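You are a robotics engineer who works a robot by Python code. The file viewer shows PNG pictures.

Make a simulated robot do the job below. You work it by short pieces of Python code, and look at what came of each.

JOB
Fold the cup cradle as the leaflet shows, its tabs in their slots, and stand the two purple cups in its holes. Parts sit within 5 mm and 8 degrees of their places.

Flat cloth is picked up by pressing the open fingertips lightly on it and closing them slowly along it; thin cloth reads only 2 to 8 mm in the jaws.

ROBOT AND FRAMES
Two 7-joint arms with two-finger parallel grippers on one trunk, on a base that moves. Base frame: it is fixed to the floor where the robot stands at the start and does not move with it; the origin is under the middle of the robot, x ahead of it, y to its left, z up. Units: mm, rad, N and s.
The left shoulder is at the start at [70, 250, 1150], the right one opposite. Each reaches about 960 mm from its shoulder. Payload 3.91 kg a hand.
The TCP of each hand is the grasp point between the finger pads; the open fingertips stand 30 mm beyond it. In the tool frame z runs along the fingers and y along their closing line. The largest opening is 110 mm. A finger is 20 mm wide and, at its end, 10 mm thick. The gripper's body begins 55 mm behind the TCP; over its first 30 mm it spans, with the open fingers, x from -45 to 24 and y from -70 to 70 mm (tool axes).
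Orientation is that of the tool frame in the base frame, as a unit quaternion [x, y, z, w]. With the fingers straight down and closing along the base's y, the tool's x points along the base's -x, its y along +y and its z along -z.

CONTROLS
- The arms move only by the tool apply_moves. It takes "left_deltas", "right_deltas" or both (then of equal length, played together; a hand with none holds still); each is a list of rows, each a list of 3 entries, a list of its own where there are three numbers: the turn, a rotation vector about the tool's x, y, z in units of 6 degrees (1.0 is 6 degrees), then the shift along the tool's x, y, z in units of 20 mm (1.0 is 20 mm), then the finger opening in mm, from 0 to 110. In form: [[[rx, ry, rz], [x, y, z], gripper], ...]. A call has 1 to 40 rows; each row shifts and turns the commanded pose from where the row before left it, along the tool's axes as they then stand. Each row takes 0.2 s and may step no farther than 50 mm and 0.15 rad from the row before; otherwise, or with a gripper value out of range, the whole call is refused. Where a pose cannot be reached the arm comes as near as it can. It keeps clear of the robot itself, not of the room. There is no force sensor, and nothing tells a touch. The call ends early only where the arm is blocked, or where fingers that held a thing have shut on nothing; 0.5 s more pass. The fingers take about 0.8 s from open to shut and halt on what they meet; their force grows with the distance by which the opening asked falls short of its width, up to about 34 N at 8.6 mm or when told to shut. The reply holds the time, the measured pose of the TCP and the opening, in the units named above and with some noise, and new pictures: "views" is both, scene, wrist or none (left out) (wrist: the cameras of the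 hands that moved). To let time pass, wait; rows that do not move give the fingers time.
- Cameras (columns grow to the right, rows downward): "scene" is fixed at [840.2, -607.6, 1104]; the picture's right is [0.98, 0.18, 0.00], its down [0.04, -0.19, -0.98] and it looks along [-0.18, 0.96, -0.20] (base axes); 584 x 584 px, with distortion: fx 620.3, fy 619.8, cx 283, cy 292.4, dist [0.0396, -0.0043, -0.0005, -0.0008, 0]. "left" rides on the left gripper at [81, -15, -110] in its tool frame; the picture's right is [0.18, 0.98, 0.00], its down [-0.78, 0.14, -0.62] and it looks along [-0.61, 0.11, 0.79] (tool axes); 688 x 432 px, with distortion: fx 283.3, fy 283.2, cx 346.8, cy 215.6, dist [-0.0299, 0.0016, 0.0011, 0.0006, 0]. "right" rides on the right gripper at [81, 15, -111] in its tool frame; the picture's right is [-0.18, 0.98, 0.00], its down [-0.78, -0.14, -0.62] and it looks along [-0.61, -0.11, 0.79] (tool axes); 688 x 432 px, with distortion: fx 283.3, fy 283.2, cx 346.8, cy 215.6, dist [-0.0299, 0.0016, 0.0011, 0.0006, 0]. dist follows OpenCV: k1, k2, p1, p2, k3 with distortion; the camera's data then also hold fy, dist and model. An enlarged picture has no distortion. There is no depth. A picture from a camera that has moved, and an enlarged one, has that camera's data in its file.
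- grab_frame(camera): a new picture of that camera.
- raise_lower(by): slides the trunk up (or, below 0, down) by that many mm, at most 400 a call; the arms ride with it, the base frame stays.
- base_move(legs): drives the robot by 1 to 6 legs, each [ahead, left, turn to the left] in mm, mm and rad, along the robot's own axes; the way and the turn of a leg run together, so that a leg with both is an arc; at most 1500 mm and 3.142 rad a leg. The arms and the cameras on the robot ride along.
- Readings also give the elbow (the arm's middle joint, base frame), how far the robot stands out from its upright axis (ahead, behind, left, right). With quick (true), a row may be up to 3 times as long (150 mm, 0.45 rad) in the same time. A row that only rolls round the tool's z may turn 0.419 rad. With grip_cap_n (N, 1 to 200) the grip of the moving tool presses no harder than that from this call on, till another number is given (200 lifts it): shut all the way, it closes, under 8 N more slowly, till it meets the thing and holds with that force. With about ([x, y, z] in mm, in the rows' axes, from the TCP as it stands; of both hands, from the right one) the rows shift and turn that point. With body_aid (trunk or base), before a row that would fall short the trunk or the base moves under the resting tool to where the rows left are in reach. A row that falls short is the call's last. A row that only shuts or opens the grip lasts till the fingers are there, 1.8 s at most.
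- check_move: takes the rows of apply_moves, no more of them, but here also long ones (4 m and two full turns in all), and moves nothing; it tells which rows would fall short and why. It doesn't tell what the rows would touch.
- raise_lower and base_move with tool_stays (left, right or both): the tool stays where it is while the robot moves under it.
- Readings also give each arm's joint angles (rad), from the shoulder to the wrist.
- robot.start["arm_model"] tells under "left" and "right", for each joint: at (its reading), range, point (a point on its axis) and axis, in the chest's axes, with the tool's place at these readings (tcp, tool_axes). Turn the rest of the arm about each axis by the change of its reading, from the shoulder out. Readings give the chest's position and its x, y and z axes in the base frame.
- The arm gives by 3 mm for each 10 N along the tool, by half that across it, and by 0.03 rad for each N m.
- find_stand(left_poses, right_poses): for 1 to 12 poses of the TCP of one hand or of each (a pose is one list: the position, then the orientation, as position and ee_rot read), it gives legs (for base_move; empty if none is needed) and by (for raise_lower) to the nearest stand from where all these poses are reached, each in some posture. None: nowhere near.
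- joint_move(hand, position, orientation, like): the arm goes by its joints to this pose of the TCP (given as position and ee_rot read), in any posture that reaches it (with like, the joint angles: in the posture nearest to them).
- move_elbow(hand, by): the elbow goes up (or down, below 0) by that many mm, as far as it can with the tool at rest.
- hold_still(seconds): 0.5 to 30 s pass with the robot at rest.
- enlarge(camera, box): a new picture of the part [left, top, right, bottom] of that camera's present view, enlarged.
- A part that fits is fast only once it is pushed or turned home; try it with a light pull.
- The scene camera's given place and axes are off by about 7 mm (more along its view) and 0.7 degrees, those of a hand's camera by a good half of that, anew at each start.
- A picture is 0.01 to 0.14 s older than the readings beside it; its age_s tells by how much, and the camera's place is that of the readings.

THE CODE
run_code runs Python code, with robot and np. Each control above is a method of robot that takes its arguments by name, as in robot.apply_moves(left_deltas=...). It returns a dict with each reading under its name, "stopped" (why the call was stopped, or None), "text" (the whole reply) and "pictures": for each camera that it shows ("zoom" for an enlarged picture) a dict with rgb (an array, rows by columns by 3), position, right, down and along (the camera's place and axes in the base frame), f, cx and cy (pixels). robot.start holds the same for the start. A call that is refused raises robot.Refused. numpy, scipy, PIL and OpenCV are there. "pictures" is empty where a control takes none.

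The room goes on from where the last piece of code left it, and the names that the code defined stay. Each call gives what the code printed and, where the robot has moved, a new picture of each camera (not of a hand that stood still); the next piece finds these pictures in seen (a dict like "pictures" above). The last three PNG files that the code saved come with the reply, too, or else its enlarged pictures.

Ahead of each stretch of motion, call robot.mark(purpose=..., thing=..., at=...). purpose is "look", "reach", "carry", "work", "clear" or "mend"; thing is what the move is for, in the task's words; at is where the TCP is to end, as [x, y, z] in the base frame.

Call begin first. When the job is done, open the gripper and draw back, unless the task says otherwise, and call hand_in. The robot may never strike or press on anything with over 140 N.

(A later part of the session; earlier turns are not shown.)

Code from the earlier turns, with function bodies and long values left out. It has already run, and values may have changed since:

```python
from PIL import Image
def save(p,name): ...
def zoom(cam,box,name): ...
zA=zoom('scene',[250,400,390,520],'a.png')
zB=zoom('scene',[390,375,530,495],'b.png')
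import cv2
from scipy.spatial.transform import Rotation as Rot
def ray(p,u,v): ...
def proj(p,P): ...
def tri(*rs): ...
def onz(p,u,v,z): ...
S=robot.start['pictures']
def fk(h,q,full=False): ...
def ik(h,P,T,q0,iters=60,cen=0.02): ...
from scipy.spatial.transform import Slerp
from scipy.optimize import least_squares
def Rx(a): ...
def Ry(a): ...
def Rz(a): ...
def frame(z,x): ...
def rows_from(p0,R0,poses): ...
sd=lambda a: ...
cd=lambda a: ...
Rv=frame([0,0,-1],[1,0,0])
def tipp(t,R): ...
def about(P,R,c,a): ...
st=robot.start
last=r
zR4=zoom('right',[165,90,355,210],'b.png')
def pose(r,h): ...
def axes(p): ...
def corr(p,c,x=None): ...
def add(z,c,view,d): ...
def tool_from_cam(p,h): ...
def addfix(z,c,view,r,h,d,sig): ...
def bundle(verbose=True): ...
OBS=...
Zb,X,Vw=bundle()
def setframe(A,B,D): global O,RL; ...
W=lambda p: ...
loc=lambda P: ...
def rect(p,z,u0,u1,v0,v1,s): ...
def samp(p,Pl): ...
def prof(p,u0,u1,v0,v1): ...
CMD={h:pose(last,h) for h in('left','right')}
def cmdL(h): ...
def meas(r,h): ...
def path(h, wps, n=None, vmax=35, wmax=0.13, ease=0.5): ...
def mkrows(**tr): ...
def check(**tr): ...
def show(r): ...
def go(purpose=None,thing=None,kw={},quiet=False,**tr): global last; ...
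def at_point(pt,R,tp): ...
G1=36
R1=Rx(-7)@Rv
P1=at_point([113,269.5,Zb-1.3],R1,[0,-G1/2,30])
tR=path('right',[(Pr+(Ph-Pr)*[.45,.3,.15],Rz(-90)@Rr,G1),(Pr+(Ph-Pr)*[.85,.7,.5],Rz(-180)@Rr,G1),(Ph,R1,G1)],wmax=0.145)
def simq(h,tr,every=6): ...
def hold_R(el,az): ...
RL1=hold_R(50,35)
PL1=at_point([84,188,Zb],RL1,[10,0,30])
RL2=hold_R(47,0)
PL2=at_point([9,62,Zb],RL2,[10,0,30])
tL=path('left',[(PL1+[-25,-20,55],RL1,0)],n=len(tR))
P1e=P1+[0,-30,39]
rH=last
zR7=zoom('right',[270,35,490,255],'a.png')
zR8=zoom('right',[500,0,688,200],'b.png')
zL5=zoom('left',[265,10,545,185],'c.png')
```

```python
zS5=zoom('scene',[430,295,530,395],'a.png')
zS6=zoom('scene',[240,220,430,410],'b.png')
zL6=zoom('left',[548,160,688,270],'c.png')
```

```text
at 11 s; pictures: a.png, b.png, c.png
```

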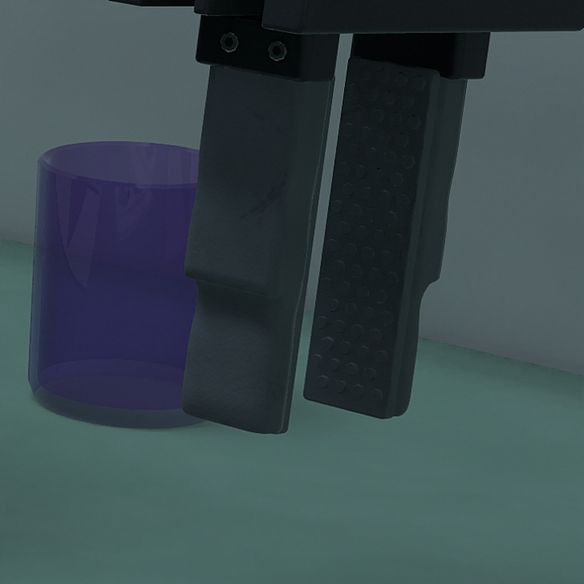

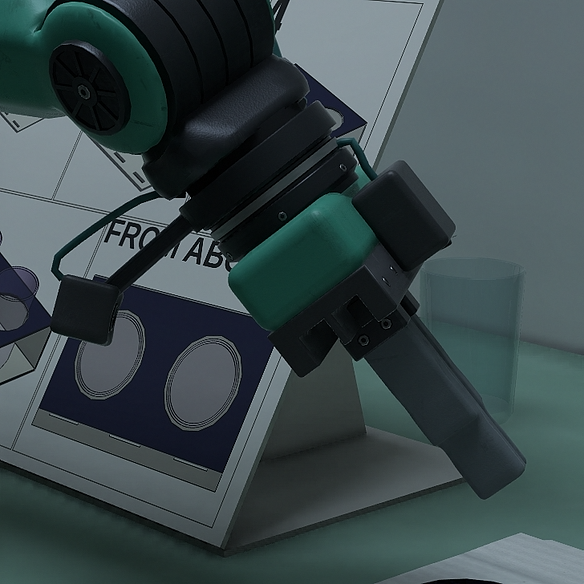

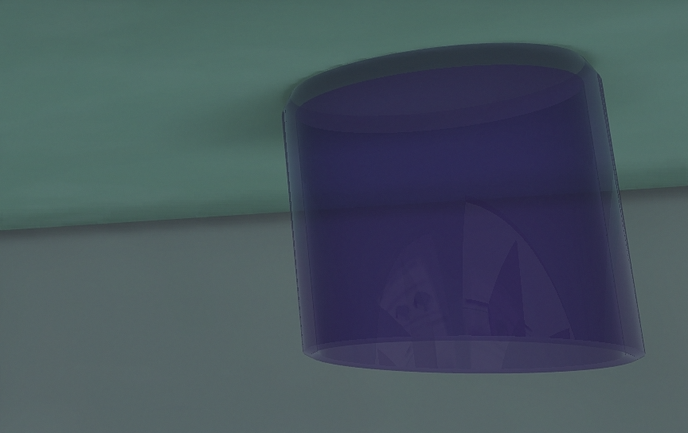

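```python
add(zR7,'right','r2',dict(bC=(187,46),bD=(275,412),bd3=(516,285),bd4=(385,205)))
add(zR8,'right','r2',dict(bA=(473,410),b1=(465,394),b2=(478,342),b3=(519,274),b4=(540,204),b5=(593,112),b6=(625,15),bd2=(503,124),bd3=(183,391)))
add(zL5,'left','l2',dict(bD=(638,268),bd3=(219,88),bd4=(218,260)))
add(zB,'scene','s',dict(bC=(551,275),bd4=(219,256)))
add(zR4,'right','r1',dict(bd4=(324,297)))
addfix(zS5,'scene',None,rH,'right',[((10,-17.75,30),(385,419)),((-10,-17.75,30),(303,398))],0.6)
addfix(zR7,'right',None,rH,'right',[((10,-17.75,30),(204,260)),((-10,-17.75,30),(220,315)),((10,17.75,30),(339,238))],0.5)
Zb,X,Vw=bundle()
for k,v in X.items(): print(k,v,loc(v))
for i in range(4):
    r=robot.grab_frame(camera='right');print(r['text'][:300],r['pictures']['right']['position'])
```

```text
rms 2.244751128456803 [(('r0', 'bB'), [-0.0, 1.7]), (('s', 'LL'), [1.7, -0.6]), (('r2', 'bd4'), [0.5, -1.8]), (('l2', 'bd4'), [15.0, 23.2]), (('s', 'bd4'), [-0.8, 2.3]), (('fix', 0), [-0.2, 1.7]), (('fix', 1), [1.1, 2.5]), (('fix', 2), [-4.1, 2.5]), (('fix', 3), [-4.0, 3.3]), (('fix', 6), [-2.6, -1.4]), (('fix', 7), [-3.1, -0.5]), (('fix', 10), [-1.7, 0.7]), (('fix', 12), [3.0, -0.2]), (('fix', 13), [-0.9, -2.2]), (('fix', 14), [-3.6, -0.9]), (('fix', 17), [1.8, -3.7]), (('fix', 18), [2.6, -0.6]), (('fix', 19), [-1.6, -2.8])]
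scene [ 0.58 -0.38 -0.07] [ 2.81 -1.46  4.28]
left [-0.23  0.36 -0.2 ] [-0.12 -0.47 -2.25]
right [ 0.09 -0.21 -0.38] [1.12 0.06 6.49]
l0 [ 0.29  0.4  -0.03] [ 0.06 -0.04 -0.06]
l1 [-0.03 -0.45 -0.4 ] [-0.06  0.03 -0.06]
l2 [-0.91  1.76  0.65] [ 1.12  0.29 -0.08]
r0 [-1.12 -0.44 -0.65] [-0.09  0.1   0.03]
r1 [ 1.87 -0.14  0.59] [ 0.14 -0.27 -0.16]
r2 [ 0.64  1.14 -0.02] [ 0.27 -0.36 -0.28]
zb 802.2590775349144 0.3112649588746069
Fc [722.48 203.89 810.89] [-78.38 151.04 810.89]
LL [401.58 459.43 804.01] [-488.58  148.26  804.01]
LTR [ 820.6   311.57 1064.99] [ -69.68  296.46 1064.99]
Lf [748.17 246.07 896.14] [-84.88 200.   896.14]
Pa [721.92 213.83 824.33] [-85.06 158.42 824.33]
Pb [615.66 300.48 823.95] [-222.16  159.08  823.95]
b1 [703.72  37.21 802.26] [ 11.74   9.57 802.26]
b2 [728.59  23.2  802.26] [ 39.89  14.29 802.26]
b3 [748.84   0.74 802.26] [ 69.75   9.54 802.26]
b4 [773.74 -13.34 802.26] [ 97.98  14.22 802.26]
b5 [793.99 -35.72 802.26] [127.79   9.54 802.26]
b6 [818.8  -49.76 802.26] [155.92  14.2  802.26]
bA [688.35  37.43 802.25] [ -0.36   0.08 802.25]
bB [819.41 -68.4  802.25] [168.1    0.08 802.25]
bC [989.36 141.22 802.26] [168.63 269.94 802.26]
bD [858.37 246.97 802.25] [  0.29 269.92 802.25]
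bd1 [730.01  25.93 802.26] [ 39.28  17.31 802.26]
bd2 [817.13 -11.61 802.26] [130.65  42.84 802.26]
bd3 [818.84 123.03 802.26] [ 47.39 148.67 802.26]
bd4 [896.56 135.36 802.26] [100.12 207.09 802.26]
taken [1005.5  116.7 1014.1]
taken [1005.5  116.7 1014.1]
taken [1005.5  116.7 1014.1]
taken [1005.5  116.7 1014.1]
at 11 s; pictures: none, as the robot has not moved
```

```python
OBS=[o for o in OBS if not(o[2]=='l2' and o[3]=='bd4')]
Zb,X,Vw=bundle(False);print(Zb);setframe(X['bA'],X['bB'],X['bD'])
for k in('bA','bB','bC','bD'):print(loc(X[k]))
def sync(h,r=None): CMD[h]=pose(r or last,h)
for rr,pp in((st,S),(rH,{'left':zL5,'right':zR7})):
    for h in('left','right'):
        P,R=pose(rr,h);print(h,R.T@(pp[h]['position']-P),np.degrees(Rot.from_matrix(R.T@axes(pp[h])).as_rotvec()))
sync('left');sync('right')
PL1=at_point([84,188,Zb],RL1,[10,0,30])
P1=at_point([113,269.9,Zb-1.3],R1,[0,-35.5/2,30])
tL=path('left',[(PL1+[0,0,8],RL1,0)],n=6)+[(PL1+[0,0,d],RL1,0) for d in(4,1,-1.5,-3.5,-4.5)]
tR=path('right',[(P1+[0,5,7],R1,G1)],n=9)
if check(left=tL,right=tR): r=go('reach','cup cradle',left=tL,right=tR)
```

```text
802.3151956277034
yaw [-38.88 -39.07]
[  0.     0.   802.31]
[168.42   0.34 802.3 ]
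[168.44 270.17 802.31]
[  0.36 269.56 802.31]
left [  80.06  -13.8  -112.07] [-31.5  -26.44  76.72]
right [  81.7    15.78 -110.73] [-27.56 -33.06  96.25]
left [  80.16  -14.95 -111.25] [-31.42 -26.47  76.71]
right [  79.22   14.16 -110.54] [-27.63 -33.04  96.13]
left_deltas 11 max step 13.7 0.001
right_deltas 11 max step 8.8 0.001
every row is in reach
left tcp [ 73.6  181.89 832.8 ] tip [ 89.55 193.18 810.04] err [-0.87  0.56  5.58] rot err deg [ 0.41 -0.49  0.22] g 0.2 elbow [-389.   37. 1020.] q [ 1.23  0.12 -1.61  1.54  0.83 -0.87  0.64]
right tcp [111.81 260.56 840.8 ] tip [111.81 256.95 811.02] err [-1.19 -0.37  0.85] rot err deg [ 0.07 -0.03 -0.23] g 35.5 elbow [ 346.    5. 1126.] q [ 1.5   0.6  -1.77  1.35 -1.49  1.41  2.33]
t 13.3 chest [350.7, -207.9, 1149.4] stopped None
at 13 s; pictures: scene, right, left
```

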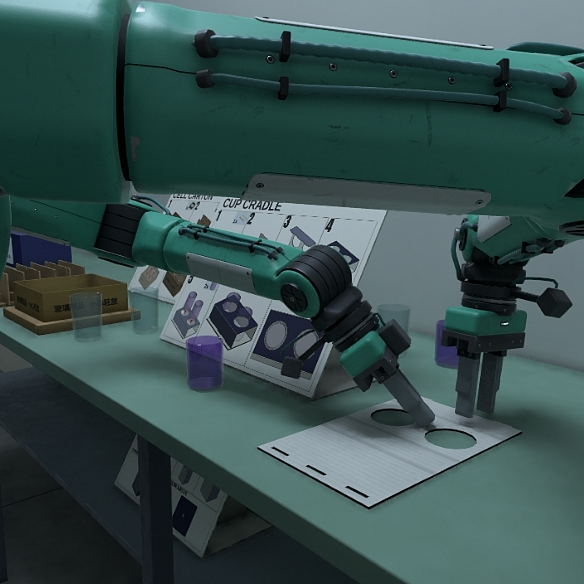

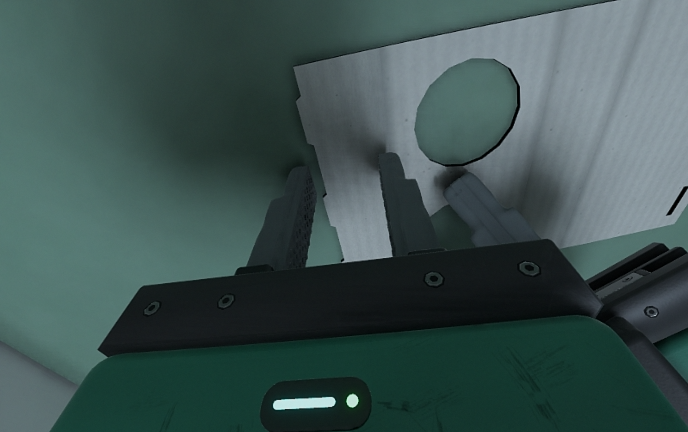

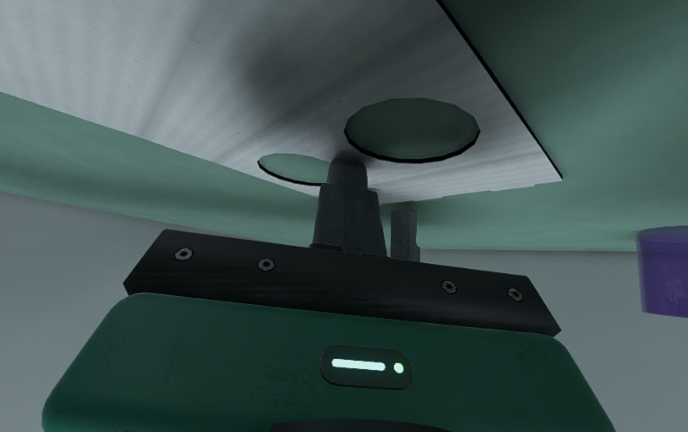

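```python
LOG=[]
zR9=zoom('right',[260,110,420,230],'a.png');zS7=zoom('scene',[400,360,520,460],'b.png');zL7=zoom('left',[300,130,460,230],'c.png')
for rr,pp in((st,S),(rH,{'left':zL5,'right':zR7}),(last,{'left':zL7,'right':zR9})):
    for h in('left','right'): LOG.append((h,pose(rr,h),{k:v for k,v in pp[h].items() if k!='rgb'}))
def mounts():
    for h in('left','right'):
        a=[(R.T@(p['position']-P),R.T@axes(p)) for hh,(P,R),p in LOG if hh==h]
        print(h,len(a),np.mean([x[0] for x in a],0),np.std([x[0] for x in a],0),Rot.from_matrix([x[1] for x in a]).mean().as_matrix().T.round(4).tolist())
mounts()
MP={'left':np.array([80.8,-14.7,-110.5]),'right':np.array([80.8,14.7,-110.6])}
MR={h:Rot.from_matrix([R.T@axes(p) for hh,(P,R),p in LOG if hh==h]).mean().as_matrix() for h in MP}
def toolW(p,h): R=axes(p)@MR[h].T;return p['position']-R@MP[h],R
def true(h):
    P,R=toolW(robot.grab_frame(camera=h)['pictures'][h],h);return loc(P),RL.T@R
P,R=true('left');print('left edge',P+R@[10,10,30],P+R@[10,-10,30],P-cmdL('left')[0])
P,R=true('right');print('right pad edge',P+R@[10,-17.75,30],P+R@[-10,-17.75,30],P-cmdL('right')[0])
for h,p in(('left',zL5),('right',zR7)):print('hover',loc(toolW(p,h)[0])-meas(rH,h)[0])
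```

```text
left 3 [  80.22  -14.49 -111.08] [0.16 0.5  0.89] [[0.1759, 0.9844, 0.0009], [-0.7761, 0.1393, -0.615], [-0.6055, 0.1075, 0.7885]]
right 3 [  80.83   14.72 -110.84] [1.14 0.75 0.3 ] [[-0.1781, 0.984, -0.0003], [-0.7757, -0.1406, -0.6153], [-0.6055, -0.1093, 0.7883]]
left edge [ 78.   197.45 803.28] [ 89.56 181.13 803.25] [-0.43  1.03  5.32]
right pad edge [122.39 274.98 809.6 ] [102.39 275.05 809.63] [-0.61  0.09  1.58]
hover [ 0.25 -0.32  0.97]
hover [-1.53  0.47 -0.16]
at 13 s; pictures: a.png, b.png, c.png
```

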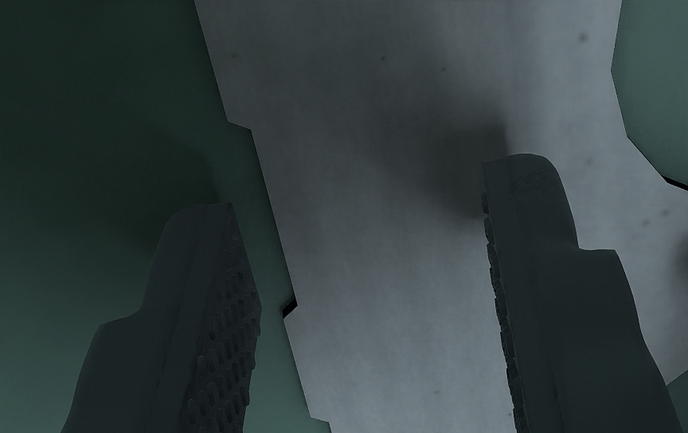

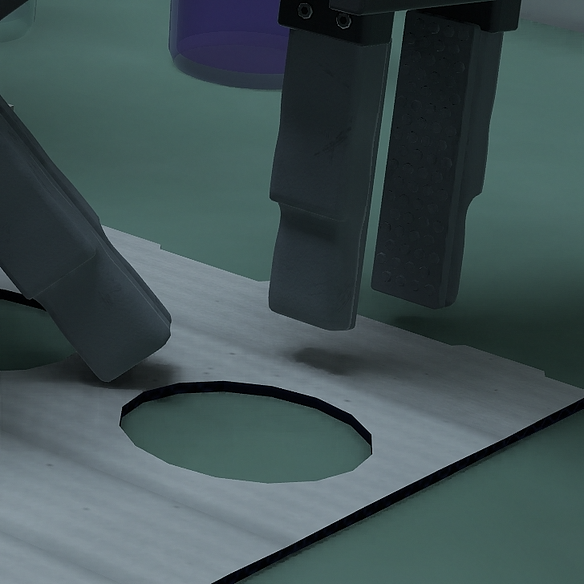

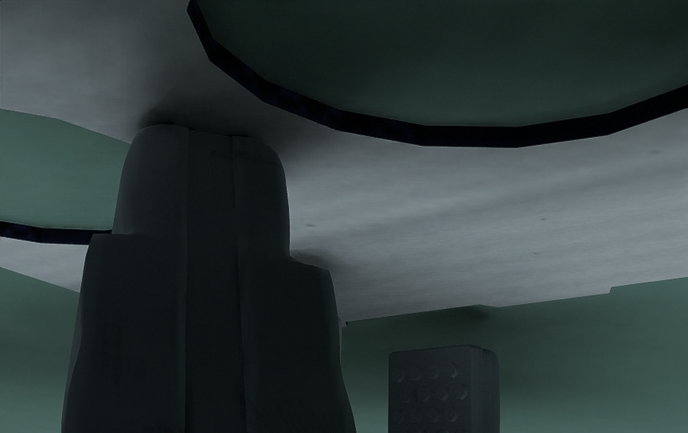

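```python
def tsync(h):
    P,R=true(h);CMD[h]=(W(P),RL@R)
_go=go
def go(*a,**k):
    r=_go(*a,**k,quiet=True)
    for h in('left','right'):
        p=robot.grab_frame(camera=h)['pictures'][h];LOG.append((h,pose(r,h),{k:v for k,v in p.items() if k!='rgb'}))
        P,R=toolW(p,h);P,R=loc(P),RL.T@R;Pc,Rc=cmdL(h)
        print(h,'tip',P+30*R[:,2],'err',P-Pc,'rot err deg',np.degrees(Rot.from_matrix(R@Rc.T).as_rotvec()),'g',r[h+'_grip_width'],'elbow',loc(r[h+'_elbow']).round(),'q',np.array(r[h+'_joint angles']))
    print('t',r['t'],'chest',r['chest position'],'stopped',r['stopped'])
    return r
tsync('right')
Zb=802.9;Zh=Zb-1.5;V1,V2,V3=99.6,141.9,229.4
pad=lambda v,z:(at_point([110,v,z],R1,[0,-17.75,30]),R1,G1)
arc=lambda a,rr:pad(V3+rr*cd(a),Zh+rr*sd(a))
tR=[pad(274,805.5),pad(273,802),pad(272,800.8),pad(270.3,800.8),pad(268.6,800.9),pad(268.0,801.2)]+[arc(a,38.6) for a in(3,8,15,23,31,38,42)]
r=go('work','cup cradle',right=tR)
z=zoom('scene',[380,340,540,470],'a.png')
```

```text
left tip [ 89.5  192.67 810.59] err [-0.9   0.09  6.17] rot err deg [ 0.26 -0.46  0.3 ] g 0.2 elbow [-391.   37. 1015.] q [ 1.23  0.12 -1.61  1.54  0.84 -0.87  0.64]
right tip [108.03 239.37 830.16] err [-1.92 -1.24  0.79] rot err deg [ 0.28  0.08 -0.16] g 35.5 elbow [ 356.   -1. 1132.] q [ 1.53  0.63 -1.76  1.44 -1.49  1.43  2.38]
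t 16.2 chest [350.3, -208.1, 1149.3] stopped None
at 16 s; pictures: scene, right, a.png
```

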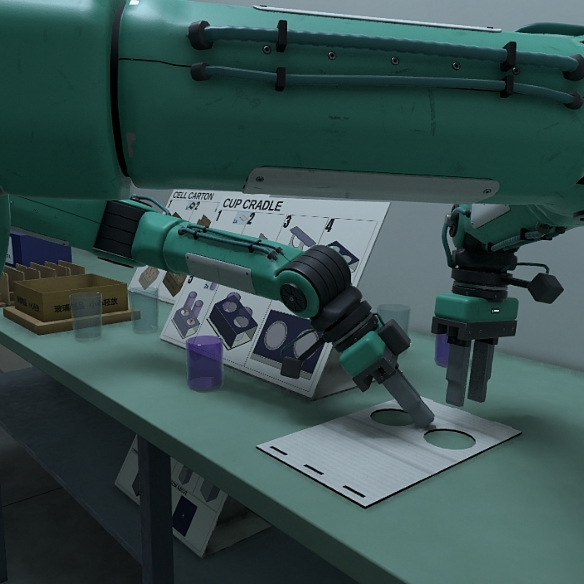

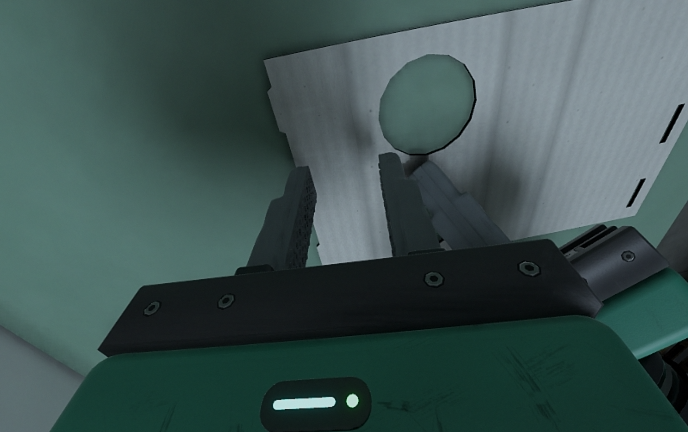

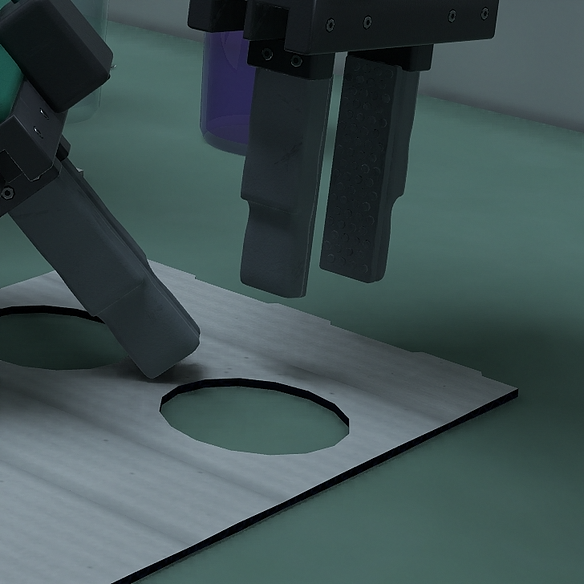

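```python
zA2=zoom('scene',[250,400,390,520],'a.png')
zB2=zoom('scene',[390,375,530,495],'b.png')
zL8=zoom('left',[300,80,580,230],'c.png')
```

```text
at 16 s; pictures: a.png, b.png, c.png
```

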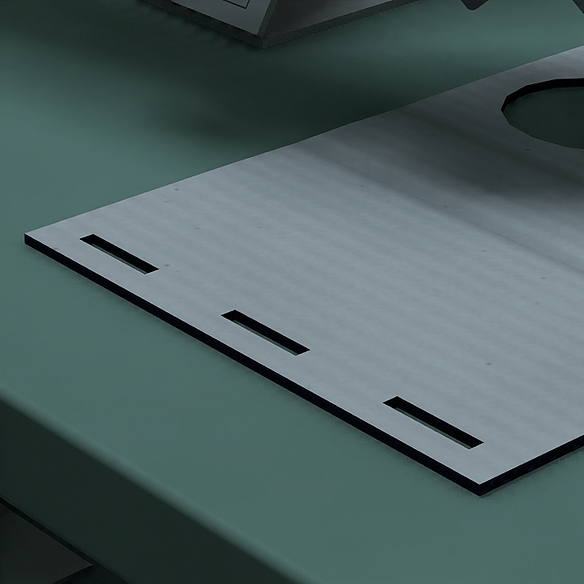

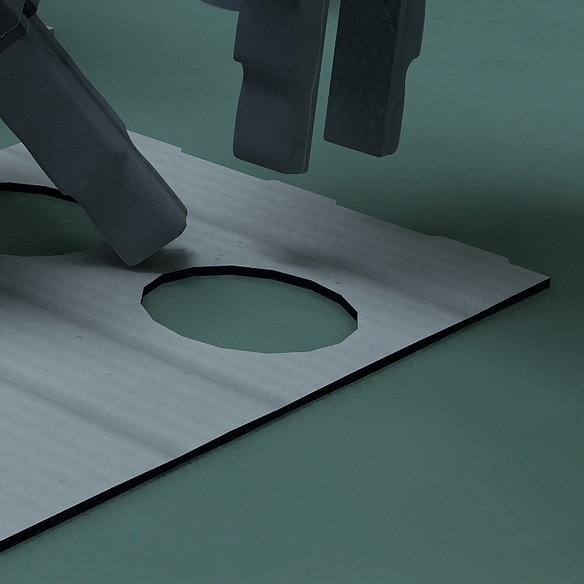

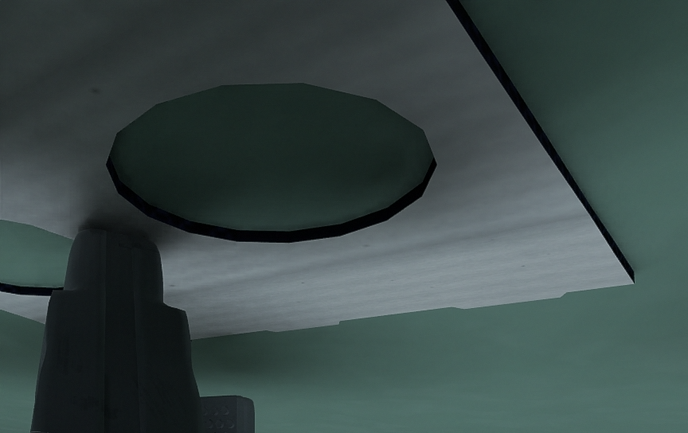

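```python
for z,q in((zA,(29,237)),(zA2,(24,234)),(zA,(495,487)),(zA2,(481,485)),(zB,(551,275)),(zB2,(551,278))): print(loc(onz(corr(z,'scene'),*q,802.3)))
for i in range(3):
    print(true('left')[0],true('right')[0])
print(loc(toolW(zL7,'left')[0]),loc(toolW(zL8,'left')[0]),loc(toolW(seen['right'],'right')[0]))
mounts()
print(last['text'])
zS8=zoom('scene',[400,360,520,460],'a.png');save(zS7,'b.png')
```

```text
[ -0.05  -0.16 802.3 ]
[ -2.42  -0.04 802.3 ]
[168.68   0.23 802.3 ]
[166.1   -1.52 802.3 ]
[168.65 270.14 802.3 ]
[169.76 268.17 802.3 ]
[ 73.58 181.43 833.4 ] [108.08 242.88 859.95]
[ 73.58 181.43 833.4 ] [108.08 242.88 859.95]
[ 73.58 181.43 833.4 ] [108.08 242.88 859.95]
[ 74.05 182.36 832.55] [ 73.58 181.43 833.4 ] [108.08 242.88 859.95]
left 4 [  80.13  -14.53 -111.21] [0.2  0.43 0.8 ] [[0.1768, 0.9843, 0.0004], [-0.7759, 0.1396, -0.6152], [-0.6055, 0.1084, 0.7884]]
right 4 [  80.52   14.62 -110.9 ] [1.13 0.67 0.28] [[-0.1777, 0.9841, 0.0001], [-0.7755, -0.14, -0.6156], [-0.6058, -0.1095, 0.7881]]
t: 16.2
left_position: [859.8, 131.5, 831.9]
left_ee_rot: [0.032, 0.938, -0.012, 0.346]
left_grip_width: 0.2
left_joint angles: [1.234, 0.117, -1.611, 1.536, 0.836, -0.873, 0.637]
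left_elbow: [407.7, 312.2, 1015.5]
right_position: [926.0, 156.8, 859.4]
right_ee_rot: [0.94, -0.335, -0.02, 0.056]
right_grip_width: 35.5
right_joint angles: [1.527, 0.632, -1.763, 1.436, -1.492, 1.431, 2.375]
right_elbow: [965.0, -187.3, 1131.8]
right joints allow a turn about the tool's z of: [0.524, -5.236]
trunk travel left (down, up): [-585.0, 355.0]
robot x, y, heading: [343.4, -211.1, 0.898]
stands out: [731.0, 290.0, 337.0, 551.0]
chest position: [350.3, -208.1, 1149.3]
chest axes: [[0.623, 0.7822, -0.0037], [-0.7822, 0.623, 0.0007], [0.0028, 0.0025, 1.0]]
at 16 s; pictures: a.png, b.png
```

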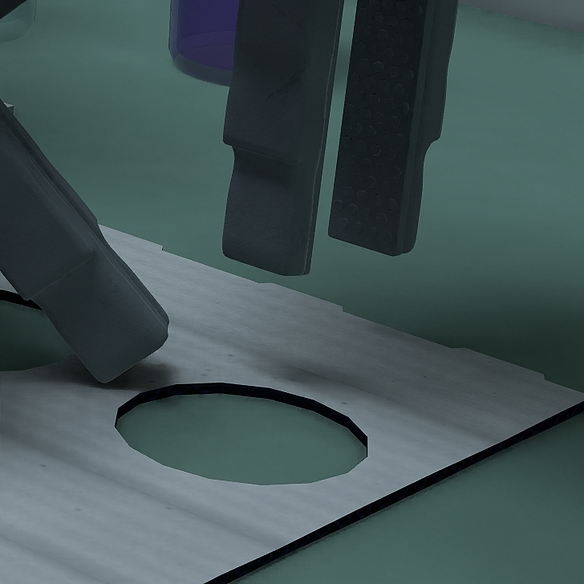

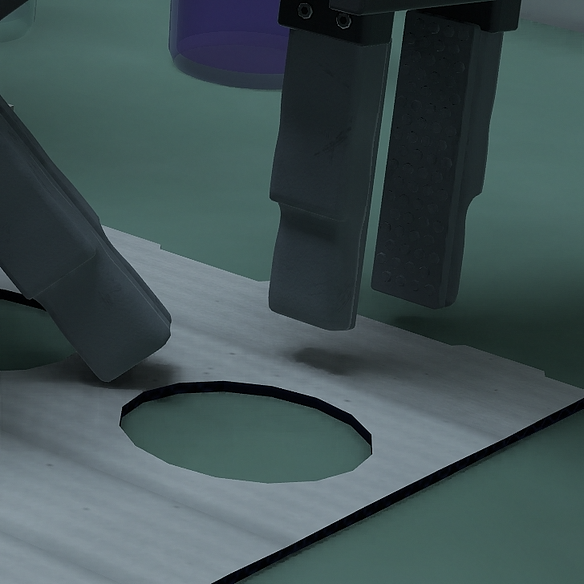

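```python
def est(h,r=None):
    a=meas(r or last,h);b=true(h);return (a[0]+b[0])/2,Rot.from_matrix([a[1],b[1]]).mean().as_matrix()
def near(z,c,px,Pl):
    o,d=ray(corr(z,c),*px);P=W(Pl);return loc(o+d*((P-o)@d))-Pl
P,R=est('right');print(P-cmdL('right')[0])
for t,px in(((10,-17.75,30),(394,256)),((-10,-17.75,30),(328,238))):print(P+R@t,near(zS8,'scene',px,P+R@t))
for Pl,px in(([122.1,274.75,809.25],(440,309)),([102.1,274.8,809.25],(371,288))):print(near(zS7,'scene',px,np.array(Pl)))
print([ (loc(P+R@[10,0,30]),loc(toolW(p,h)[0]+toolW(p,h)[1]@[10,0,30])) for h,(P,R),p in LOG[4:] if h=='left'])
O_old,RL_old=O.copy(),RL.copy()
O=W([-2.35,0.1,0]);RL=RL@Rz(-0.66)
for z,q in((zA2,(24,234)),(zA2,(481,485)),(zB2,(551,278)),(zB2,(274,180)),(zB2,(336,199))): print(loc(onz(corr(z,'scene'),*q,802.3)))
P,R=est('left');print(P+R@[10,0,30])
```

```text
[-1.23 -1.52  0.51]
[118.8  256.66 827.79] [ 1.11  0.33 -0.84]
[ 98.8  256.73 827.8 ] [ 1.74  0.42 -1.63]
[ 0.82  0.38 -0.24]
[ 0.66  0.18 -0.54]
[(array([ 83.35, 188.81, 803.52]), array([ 83.78, 189.29, 803.26])), (array([ 83.66, 187.82, 802.59]), array([ 83.3 , 188.27, 804.09]))]
[ -0.07  -0.14 802.3 ]
[168.46   0.32 802.3 ]
[169.01 270.03 802.3 ]
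[ 73.29 272.88 802.3 ]
[ 94.94 274.26 802.3 ]
[ 83.66 188.92 803.34]
at 16 s; pictures: none, as the robot has not moved
```

```python
Zb=803.1;Zh=Zb-1.5
def nudge(h,d): CMD[h]=(CMD[h][0]+RL@np.array(d,float),CMD[h][1])
nudge('right',[-0.4,-1.0,0])
R1=Rx(-4)@Rv
pad=lambda v,z:(at_point([84,v,z],R1,[0,-17.75,30]),R1,G1)
tR=[pad(264,825),pad(273,816),pad(276,806),pad(276,801.5),pad(275,800.2),pad(273,800.2),pad(271,800.2),pad(269.3,800.3),pad(268.5,800.5)]
if check(right=tR+[arc(a,39) for a in(20,40,65)]): r=go('mend','cup cradle',right=tR)
zS9=zoom('scene',[420,360,520,460],'a.png');zR10=zoom('right',[260,110,420,230],'b.png');zL9=zoom('left',[380,150,500,230],'c.png')
```

```text
right_deltas 12 max step 25.6 0.054
every row is in reach
left tip [ 89.65 193.22 810.57] err [-0.89 -0.28  6.16] rot err deg [ 0.18 -0.47  0.28] g 0.2 elbow [-388.   34. 1018.] q [ 1.23  0.12 -1.61  1.54  0.84 -0.87  0.64]
right tip [ 83.51 254.95 801.96] err [-0.53  3.88  0.24] rot err deg [ 0.53 -0.07 -0.1 ] g 36.6 elbow [ 340.   13. 1122.] q [ 1.5   0.57 -1.79  1.41 -1.55  1.34  2.42]
t 18.3 chest [350.4, -207.7, 1149.5] stopped None
at 18 s; pictures: scene, right, a.png, b.png, c.png
```

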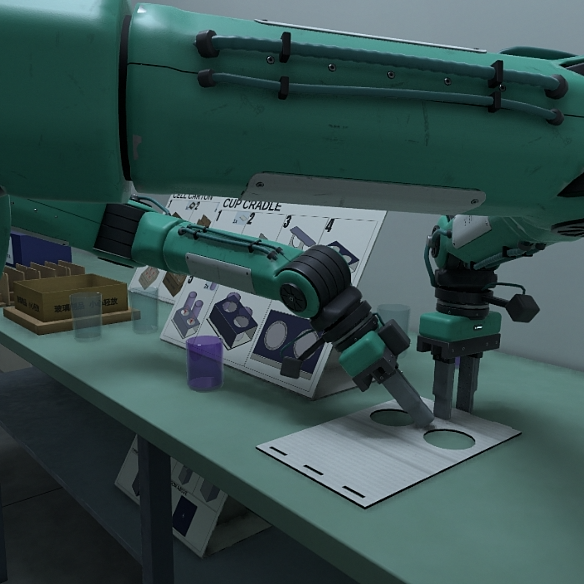

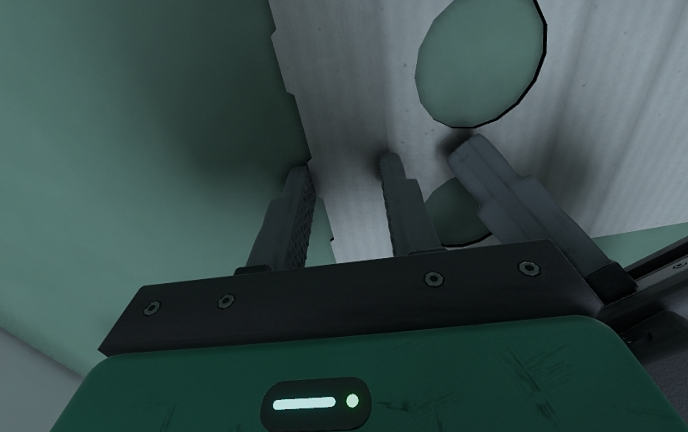

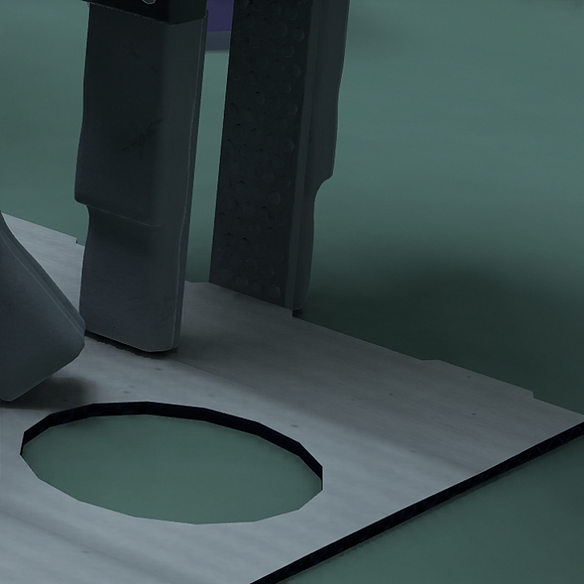

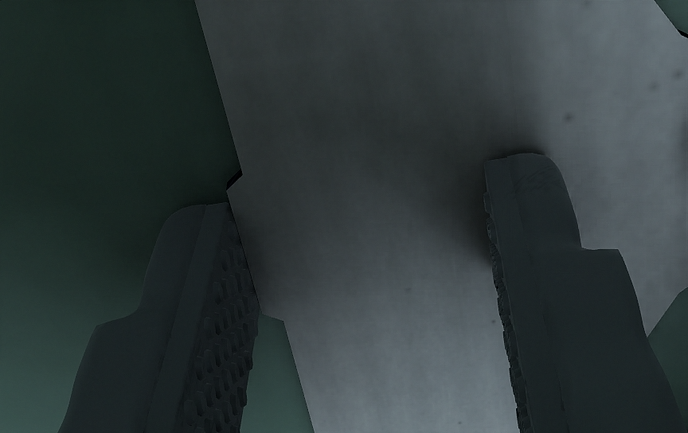

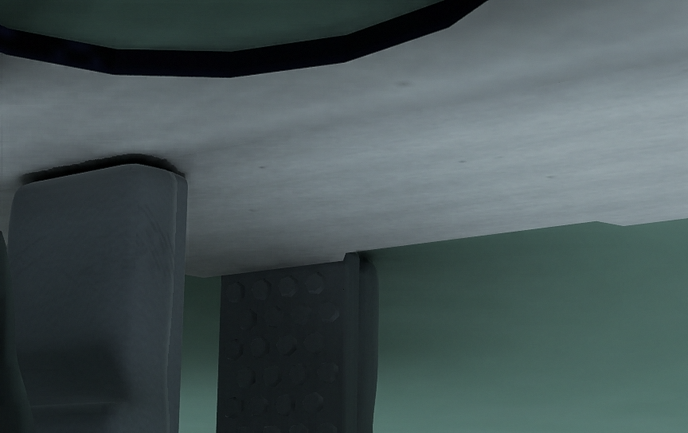

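```python
arc=lambda a,N:pad(V3+(43.6-0.26*N)*cd(a),Zh-0.7+(43.6-0.32*N)*sd(a))
tR=[arc(a,17) for a in(2,5,9,14,19,23,25)]
r=go('work','cup cradle',right=tR)
zS9=zoom('scene',[410,350,530,470],'a.png');zL9=zoom('left',[380,130,600,270],'c.png')
```

```text
left tip [ 88.2  192.71 810.26] err [-2.34 -0.76  5.86] rot err deg [ 0.11 -0.47  0.27] g 0.2 elbow [-387.   33. 1016.] q [ 1.23  0.12 -1.61  1.54  0.84 -0.87  0.64]
right tip [ 83.4  246.29 816.2 ] err [-0.65 -1.   -2.06] rot err deg [ 0.17 -0.09 -0.02] g 36.0 elbow [ 344.   14. 1129.] q [ 1.52  0.59 -1.78  1.44 -1.53  1.37  2.44]
t 19.9 chest [349.7, -207.9, 1149.7] stopped None
at 20 s; pictures: scene, right, a.png, c.png
```

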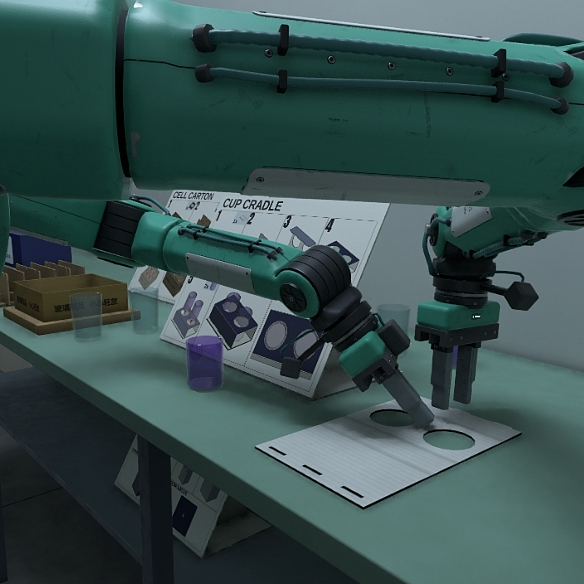

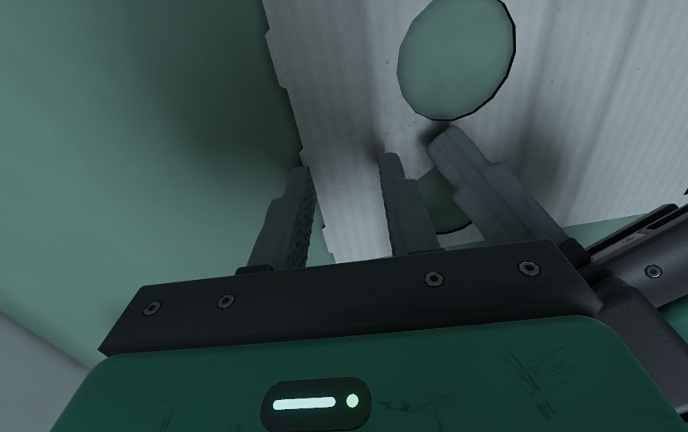

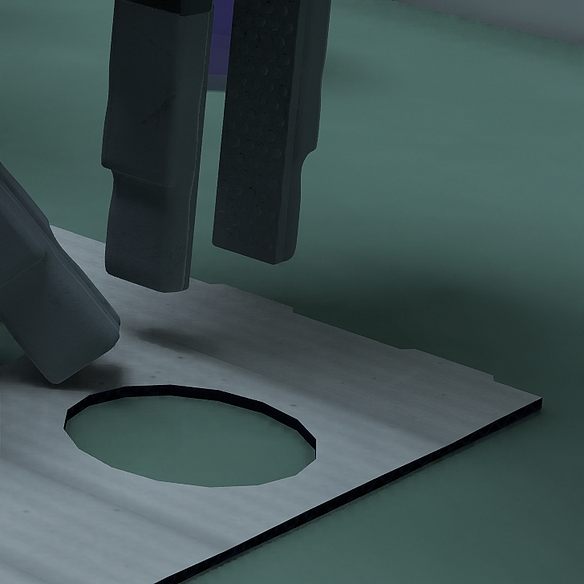

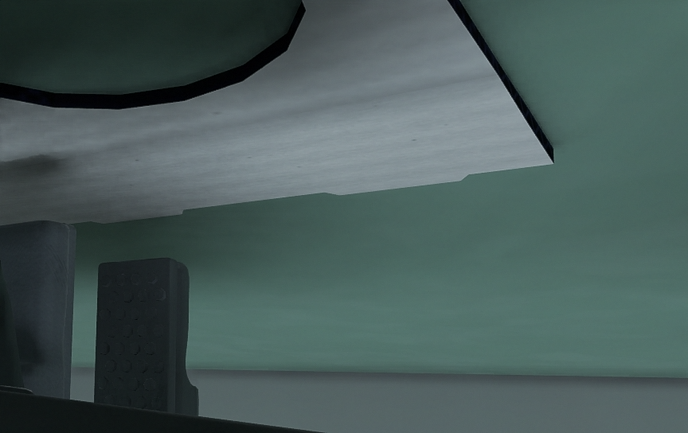

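```python
zA3=zoom('scene',[250,400,390,520],'a.png')
zB3=zoom('scene',[390,375,530,495],'b.png')
zL10=zoom('left',[300,80,580,230],'c.png')
```

```text
at 20 s; pictures: a.png, b.png, c.png
```

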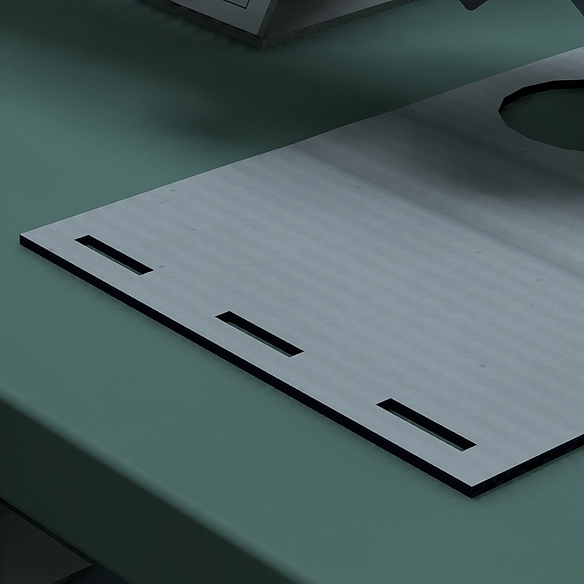

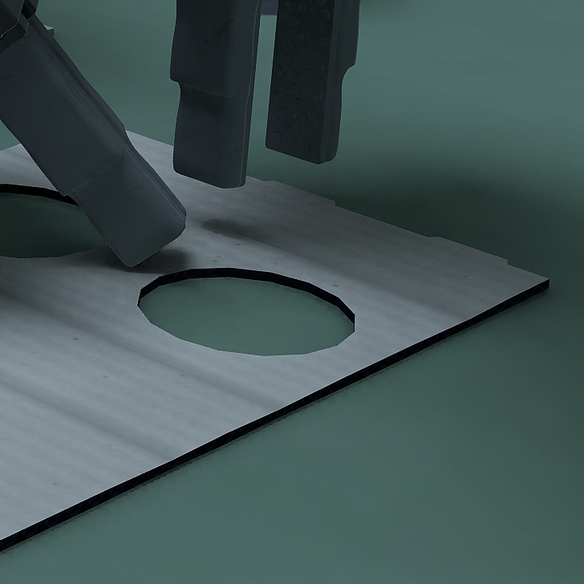

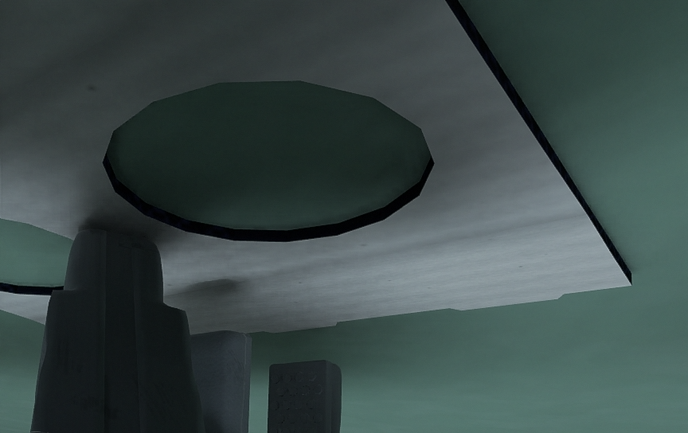

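```python
a=onz(corr(zA3,'scene'),20,234,802.3);b=onz(corr(zA3,'scene'),472,487,802.3);c=onz(corr(zB3,'scene'),549,280,802.3)
print(loc(a),loc(b),loc(c))
def refit(ms,ws):
    global O,RL
    L=loc(np.array(ws));ms=np.array(ms,float)
    s=least_squares(lambda x:(ms@Rz(x[2])[:2,:2].T+x[:2]-L[:,:2]).ravel(),[0,0,0]);print('frame shift',s.x,'res',np.abs(s.fun).max())
    O=W([*s.x[:2],0]);RL=RL@Rz(s.x[2])
refit([[-0.05,-0.16],[168.68,0.23],[168.65,270.14]],[a,b,c])
print(est('right')[0]-cmdL('right')[0])
P,R=est('left');print(P+R@[10,0,30])
arc=lambda a,N:pad(V3-2.5+(43.6-0.25*N)*cd(a),Zh-0.7+(43.6-0.31*N)*sd(a))
tR=[pad(272,813),pad(276,806),pad(276,801.8),pad(274.5,800.4),pad(271.5,800.4),pad(267.5,800.4),pad(264.2,800.5)]+[arc(a,27) for a in(3,14,28,42,54,61)]
PLc,RLc=cmdL('left')
tL=[(PLc-[0,0,d],RLc,0) for d in(1.5,3,4)]
if check(left=tL,right=tR): r=go('mend','cup cradle',left=tL,right=tR)
zS9=zoom('scene',[410,350,530,470],'a.png');zL9=zoom('left',[380,130,600,270],'c.png')
```

```text
[ -0.76  -0.98 802.3 ] [167.78  -1.85 802.3 ] [169.4  268.29 802.3 ]
frame shift [-0.83 -0.9  -0.35] res 0.15903628452800533
[-0.81 -0.8  -2.08]
[ 82.5  189.17 803.53]
left_deltas 13 max step 1.5 0.0
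right_deltas 13 max step 8.7 0.006
every row is in reach
left tip [ 89.69 193.03 809.33] err [-0.55 -1.93  8.89] rot err deg [ 0.43 -0.43 -0.02] g 0.2 elbow [-386.   31. 1016.] q [ 1.23  0.12 -1.61  1.54  0.84 -0.87  0.63]
right tip [ 83.4  227.4  831.45] err [-0.67  0.37 -1.5 ] rot err deg [-0.04 -0.12  0.17] g 36.0 elbow [ 359.    6. 1136.] q [ 1.54  0.63 -1.77  1.53 -1.53  1.39  2.49]
t 23.4 chest [349.2, -208.4, 1150.8] stopped None
at 23 s; pictures: scene, right, a.png, c.png
```

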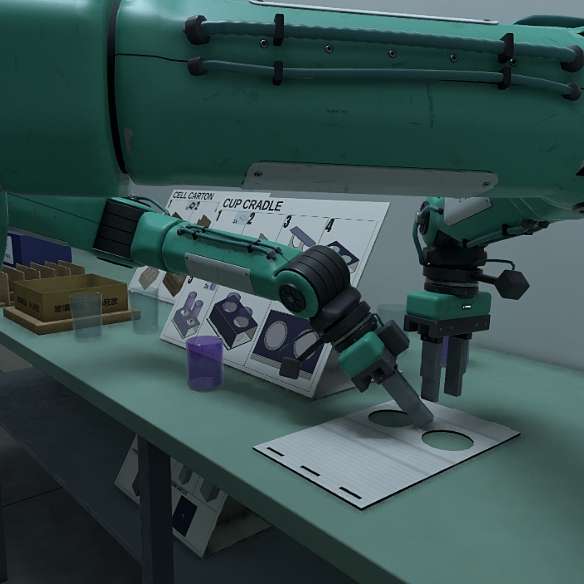

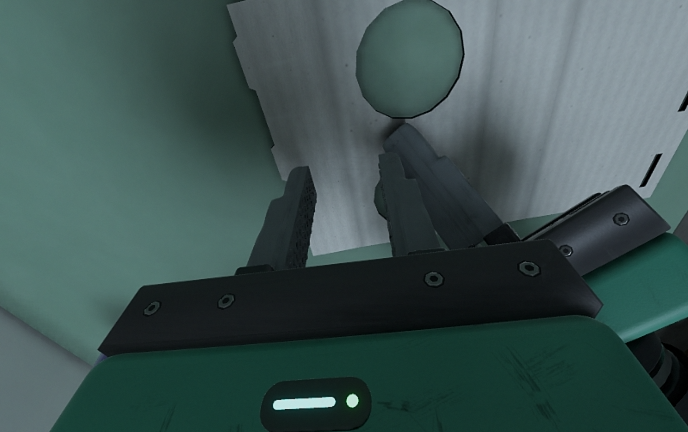

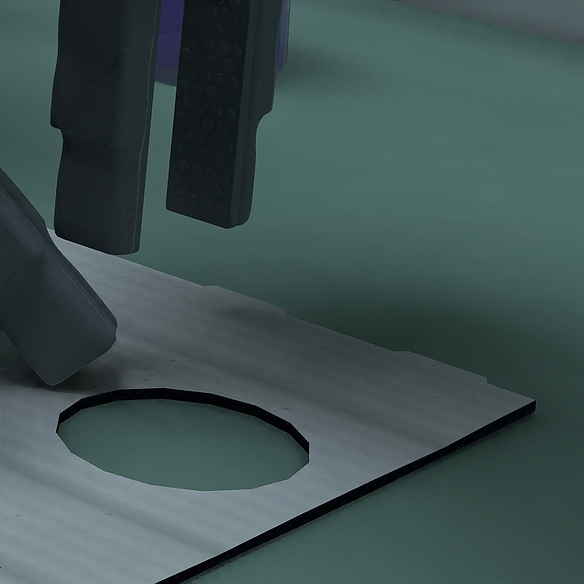

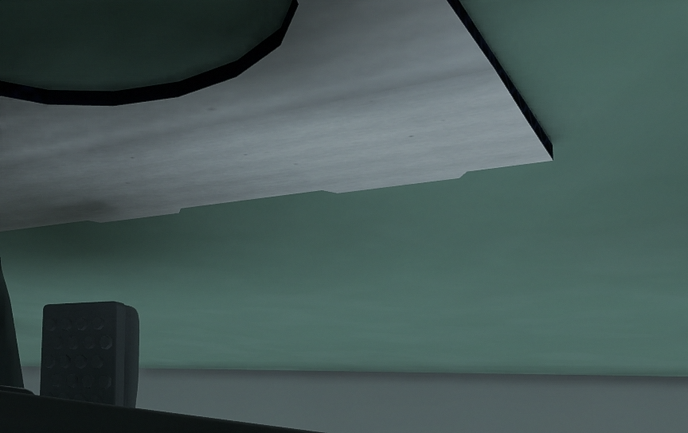

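```python
zA4=zoom('scene',[245,400,385,520],'a.png')
zB4=zoom('scene',[390,375,530,495],'b.png')
WID=168.4;V1,V2,V3,V4=99.6,141.9,229.4,270.0
def outline():
    base=[[(0,0),(WID,0),(WID,V1),(0,V1),(0,0)]]+[[(c-14,9.4),(c+14,9.4),(c+14,14.3),(c-14,14.3),(c-14,9.4)] for c in(26.2,84.2,142.2)]
    wall=[[(0,V1),(WID,V1),(WID,V2),(0,V2),(0,V1)]]
    top=[[(0,V2),(WID,V2),(WID,V3),(0,V3),(0,V2)]]+[[(c+29.3*cd(a),185.6+29.3*sd(a)) for a in np.arange(0,361,22.5)] for c in(42.1,126.3)]
    fl=[(0,V3),(0,V4)]
    for c in(26.2,84.2,142.2): fl+=[(c-13,V4),(c-11,V4+3),(c+11,V4+3),(c+13,V4)]
    return [base,wall,top,[fl+[(WID,V4),(WID,V3)]]]
def panelT(a,zh=None):
    zh=Zh if zh is None else zh
    R=np.eye(3);t=np.zeros(3);out=[]
    for ang,v in zip(a,(0,V1,V2,V3)):
        c=np.array([0,v,zh]);Ri=Rx(ang);t=t+R@(c-Ri@c);R=R@Ri;out.append((R.copy(),t.copy()))
    return out
def overlay(z,c,a,name,gain=1.5,zh=800.8,sides=(1.5,-1.5)):
    im=np.clip(np.asarray(z['rgb'])*gain,0,255).astype(np.uint8).copy();p=corr(z,c)
    for (R,t),ls in zip(panelT(a,zh),outline()):
        for l in ls:
            for dz,col in zip(sides,((255,0,0),(255,255,0))):
                px=proj(p,W(np.c_[np.array(l),np.full(len(l),zh+dz)]@R.T+t))
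                cv2.polylines(im,[np.round(px*16).astype(np.int32)],False,col,1,cv2.LINE_AA,4)
    Image.fromarray(im).save(name)
```

```text
at 23 s; pictures: a.png, b.png
```

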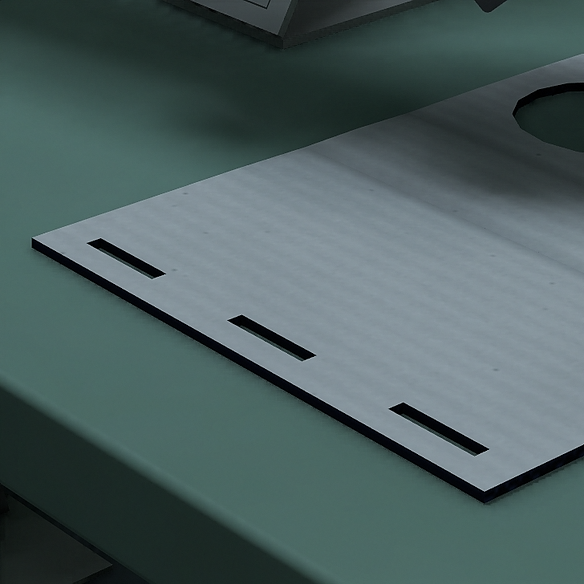

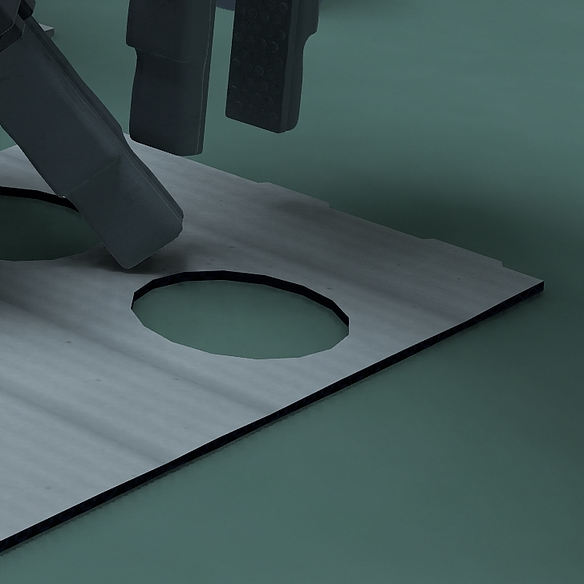

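```python
refit([[-0.05,-0.16],[168.68,0.23],[168.65,270.14]],[onz(corr(zA4,'scene'),32,238,802.3),onz(corr(zA4,'scene'),485,491.5,802.3),onz(corr(zB4,'scene'),543.5,281,802.3)])
overlay(zB4,'scene',[0,0,0,0],'c.png')
print(est('right')[0]-cmdL('right')[0])
RLp=frame([0,0,-1],[0,-1,0]);PLp=tipp([84.2,185.6,800],RLp)
R2=frame([-sd(45),0,-cd(45)],[1,0,0]);P2=tipp([130,V3,Zh+20],R2)
c0=[0,0,800];c3=[0,V3,Zh]
Pg,Rg=about(*about(P2,R2,c3,-90),c0,45)
PLc,RLc=cmdL('left');Pr,Rr=cmdL('right')
tR=path('right',[(Pr+[35,10,70],Slerp([0,1],Rot.from_matrix([Rr,Rg]))(0.45).as_matrix(),G1),(Pg-52*Rg[:,2],Rg,G1)])
tL=path('left',[(PLc+[0,0,16],RLc,0),(PLc+[2,0,30],Slerp([0,1],Rot.from_matrix([RLc,RLp]))(0.15).as_matrix(),0),(PLp+[0,0,22],Slerp([0,1],Rot.from_matrix([RLc,RLp]))(0.9).as_matrix(),52),(PLp+[0,0,10],RLp,52)],vmax=12)
ok=check(left=tL+[(PLp,RLp,52)]+[(*about(PLp,RLp,c0,a),0) for a in(15,30,45,45)],right=tR+[tR[-1]]*(len(tL)-len(tR)+4)+[(Pg,Rg,G1)])
simq('left',tL+[(*about(PLp,RLp,c0,a),0) for a in(0,10,20,30,40,45)],7);simq('right',tR+[(Pg,Rg,0)],20)
if ok: r=go('mend','cup cradle',left=tL,right=tR)
zS9=zoom('scene',[350,340,530,480],'a.png');overlay(zS9,'scene',[0,0,0,0],'a.png',sides=(1.5,))
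```

```text
frame shift [ 0.46 -3.13  0.25] res 0.6032476871469612
[-0.3  -0.1  -1.69]
left_deltas 18 max step 49.1 0.262
right_deltas 18 max step 52.0 0.114
every row is in reach
    6 [ 1.28 -0.04 -1.52  1.36  1.04 -1.28  0.93] 0.0 [-323.   41. 1037.]
    13 [ 1.27 -0.22 -1.48  0.99  1.24 -1.54  1.19] 0.0 [-251.   30. 1039.]
    18 [ 1.51 -0.16 -1.69  1.69  0.74 -1.68  1.83] 0.0 [-276.   51. 1127.]
    11 [ 1.44  0.87 -1.53  1.31 -0.6   1.66  2.39] 0.0 [ 435.  -53. 1117.]
left tip [ 82.79 185.54 811.99] err [-1.26 -0.11  1.99] rot err deg [0.08 0.29 0.05] g 51.9 elbow [-259.   30. 1041.] q [ 1.28 -0.21 -1.46  1.03  1.23 -1.57  1.21]
right tip [ 165.35  202.23 1003.56] err [-1.5   1.07  0.14] rot err deg [ 0.09 -0.11  0.21] g 36.0 elbow [ 426.  -48. 1119.] q [ 1.45  0.85 -1.45  1.19 -0.63  1.79  2.39]
t 27.2 chest [351.1, -208.6, 1149.5] stopped None
at 27 s; pictures: scene, right, left, c.png, a.png
```

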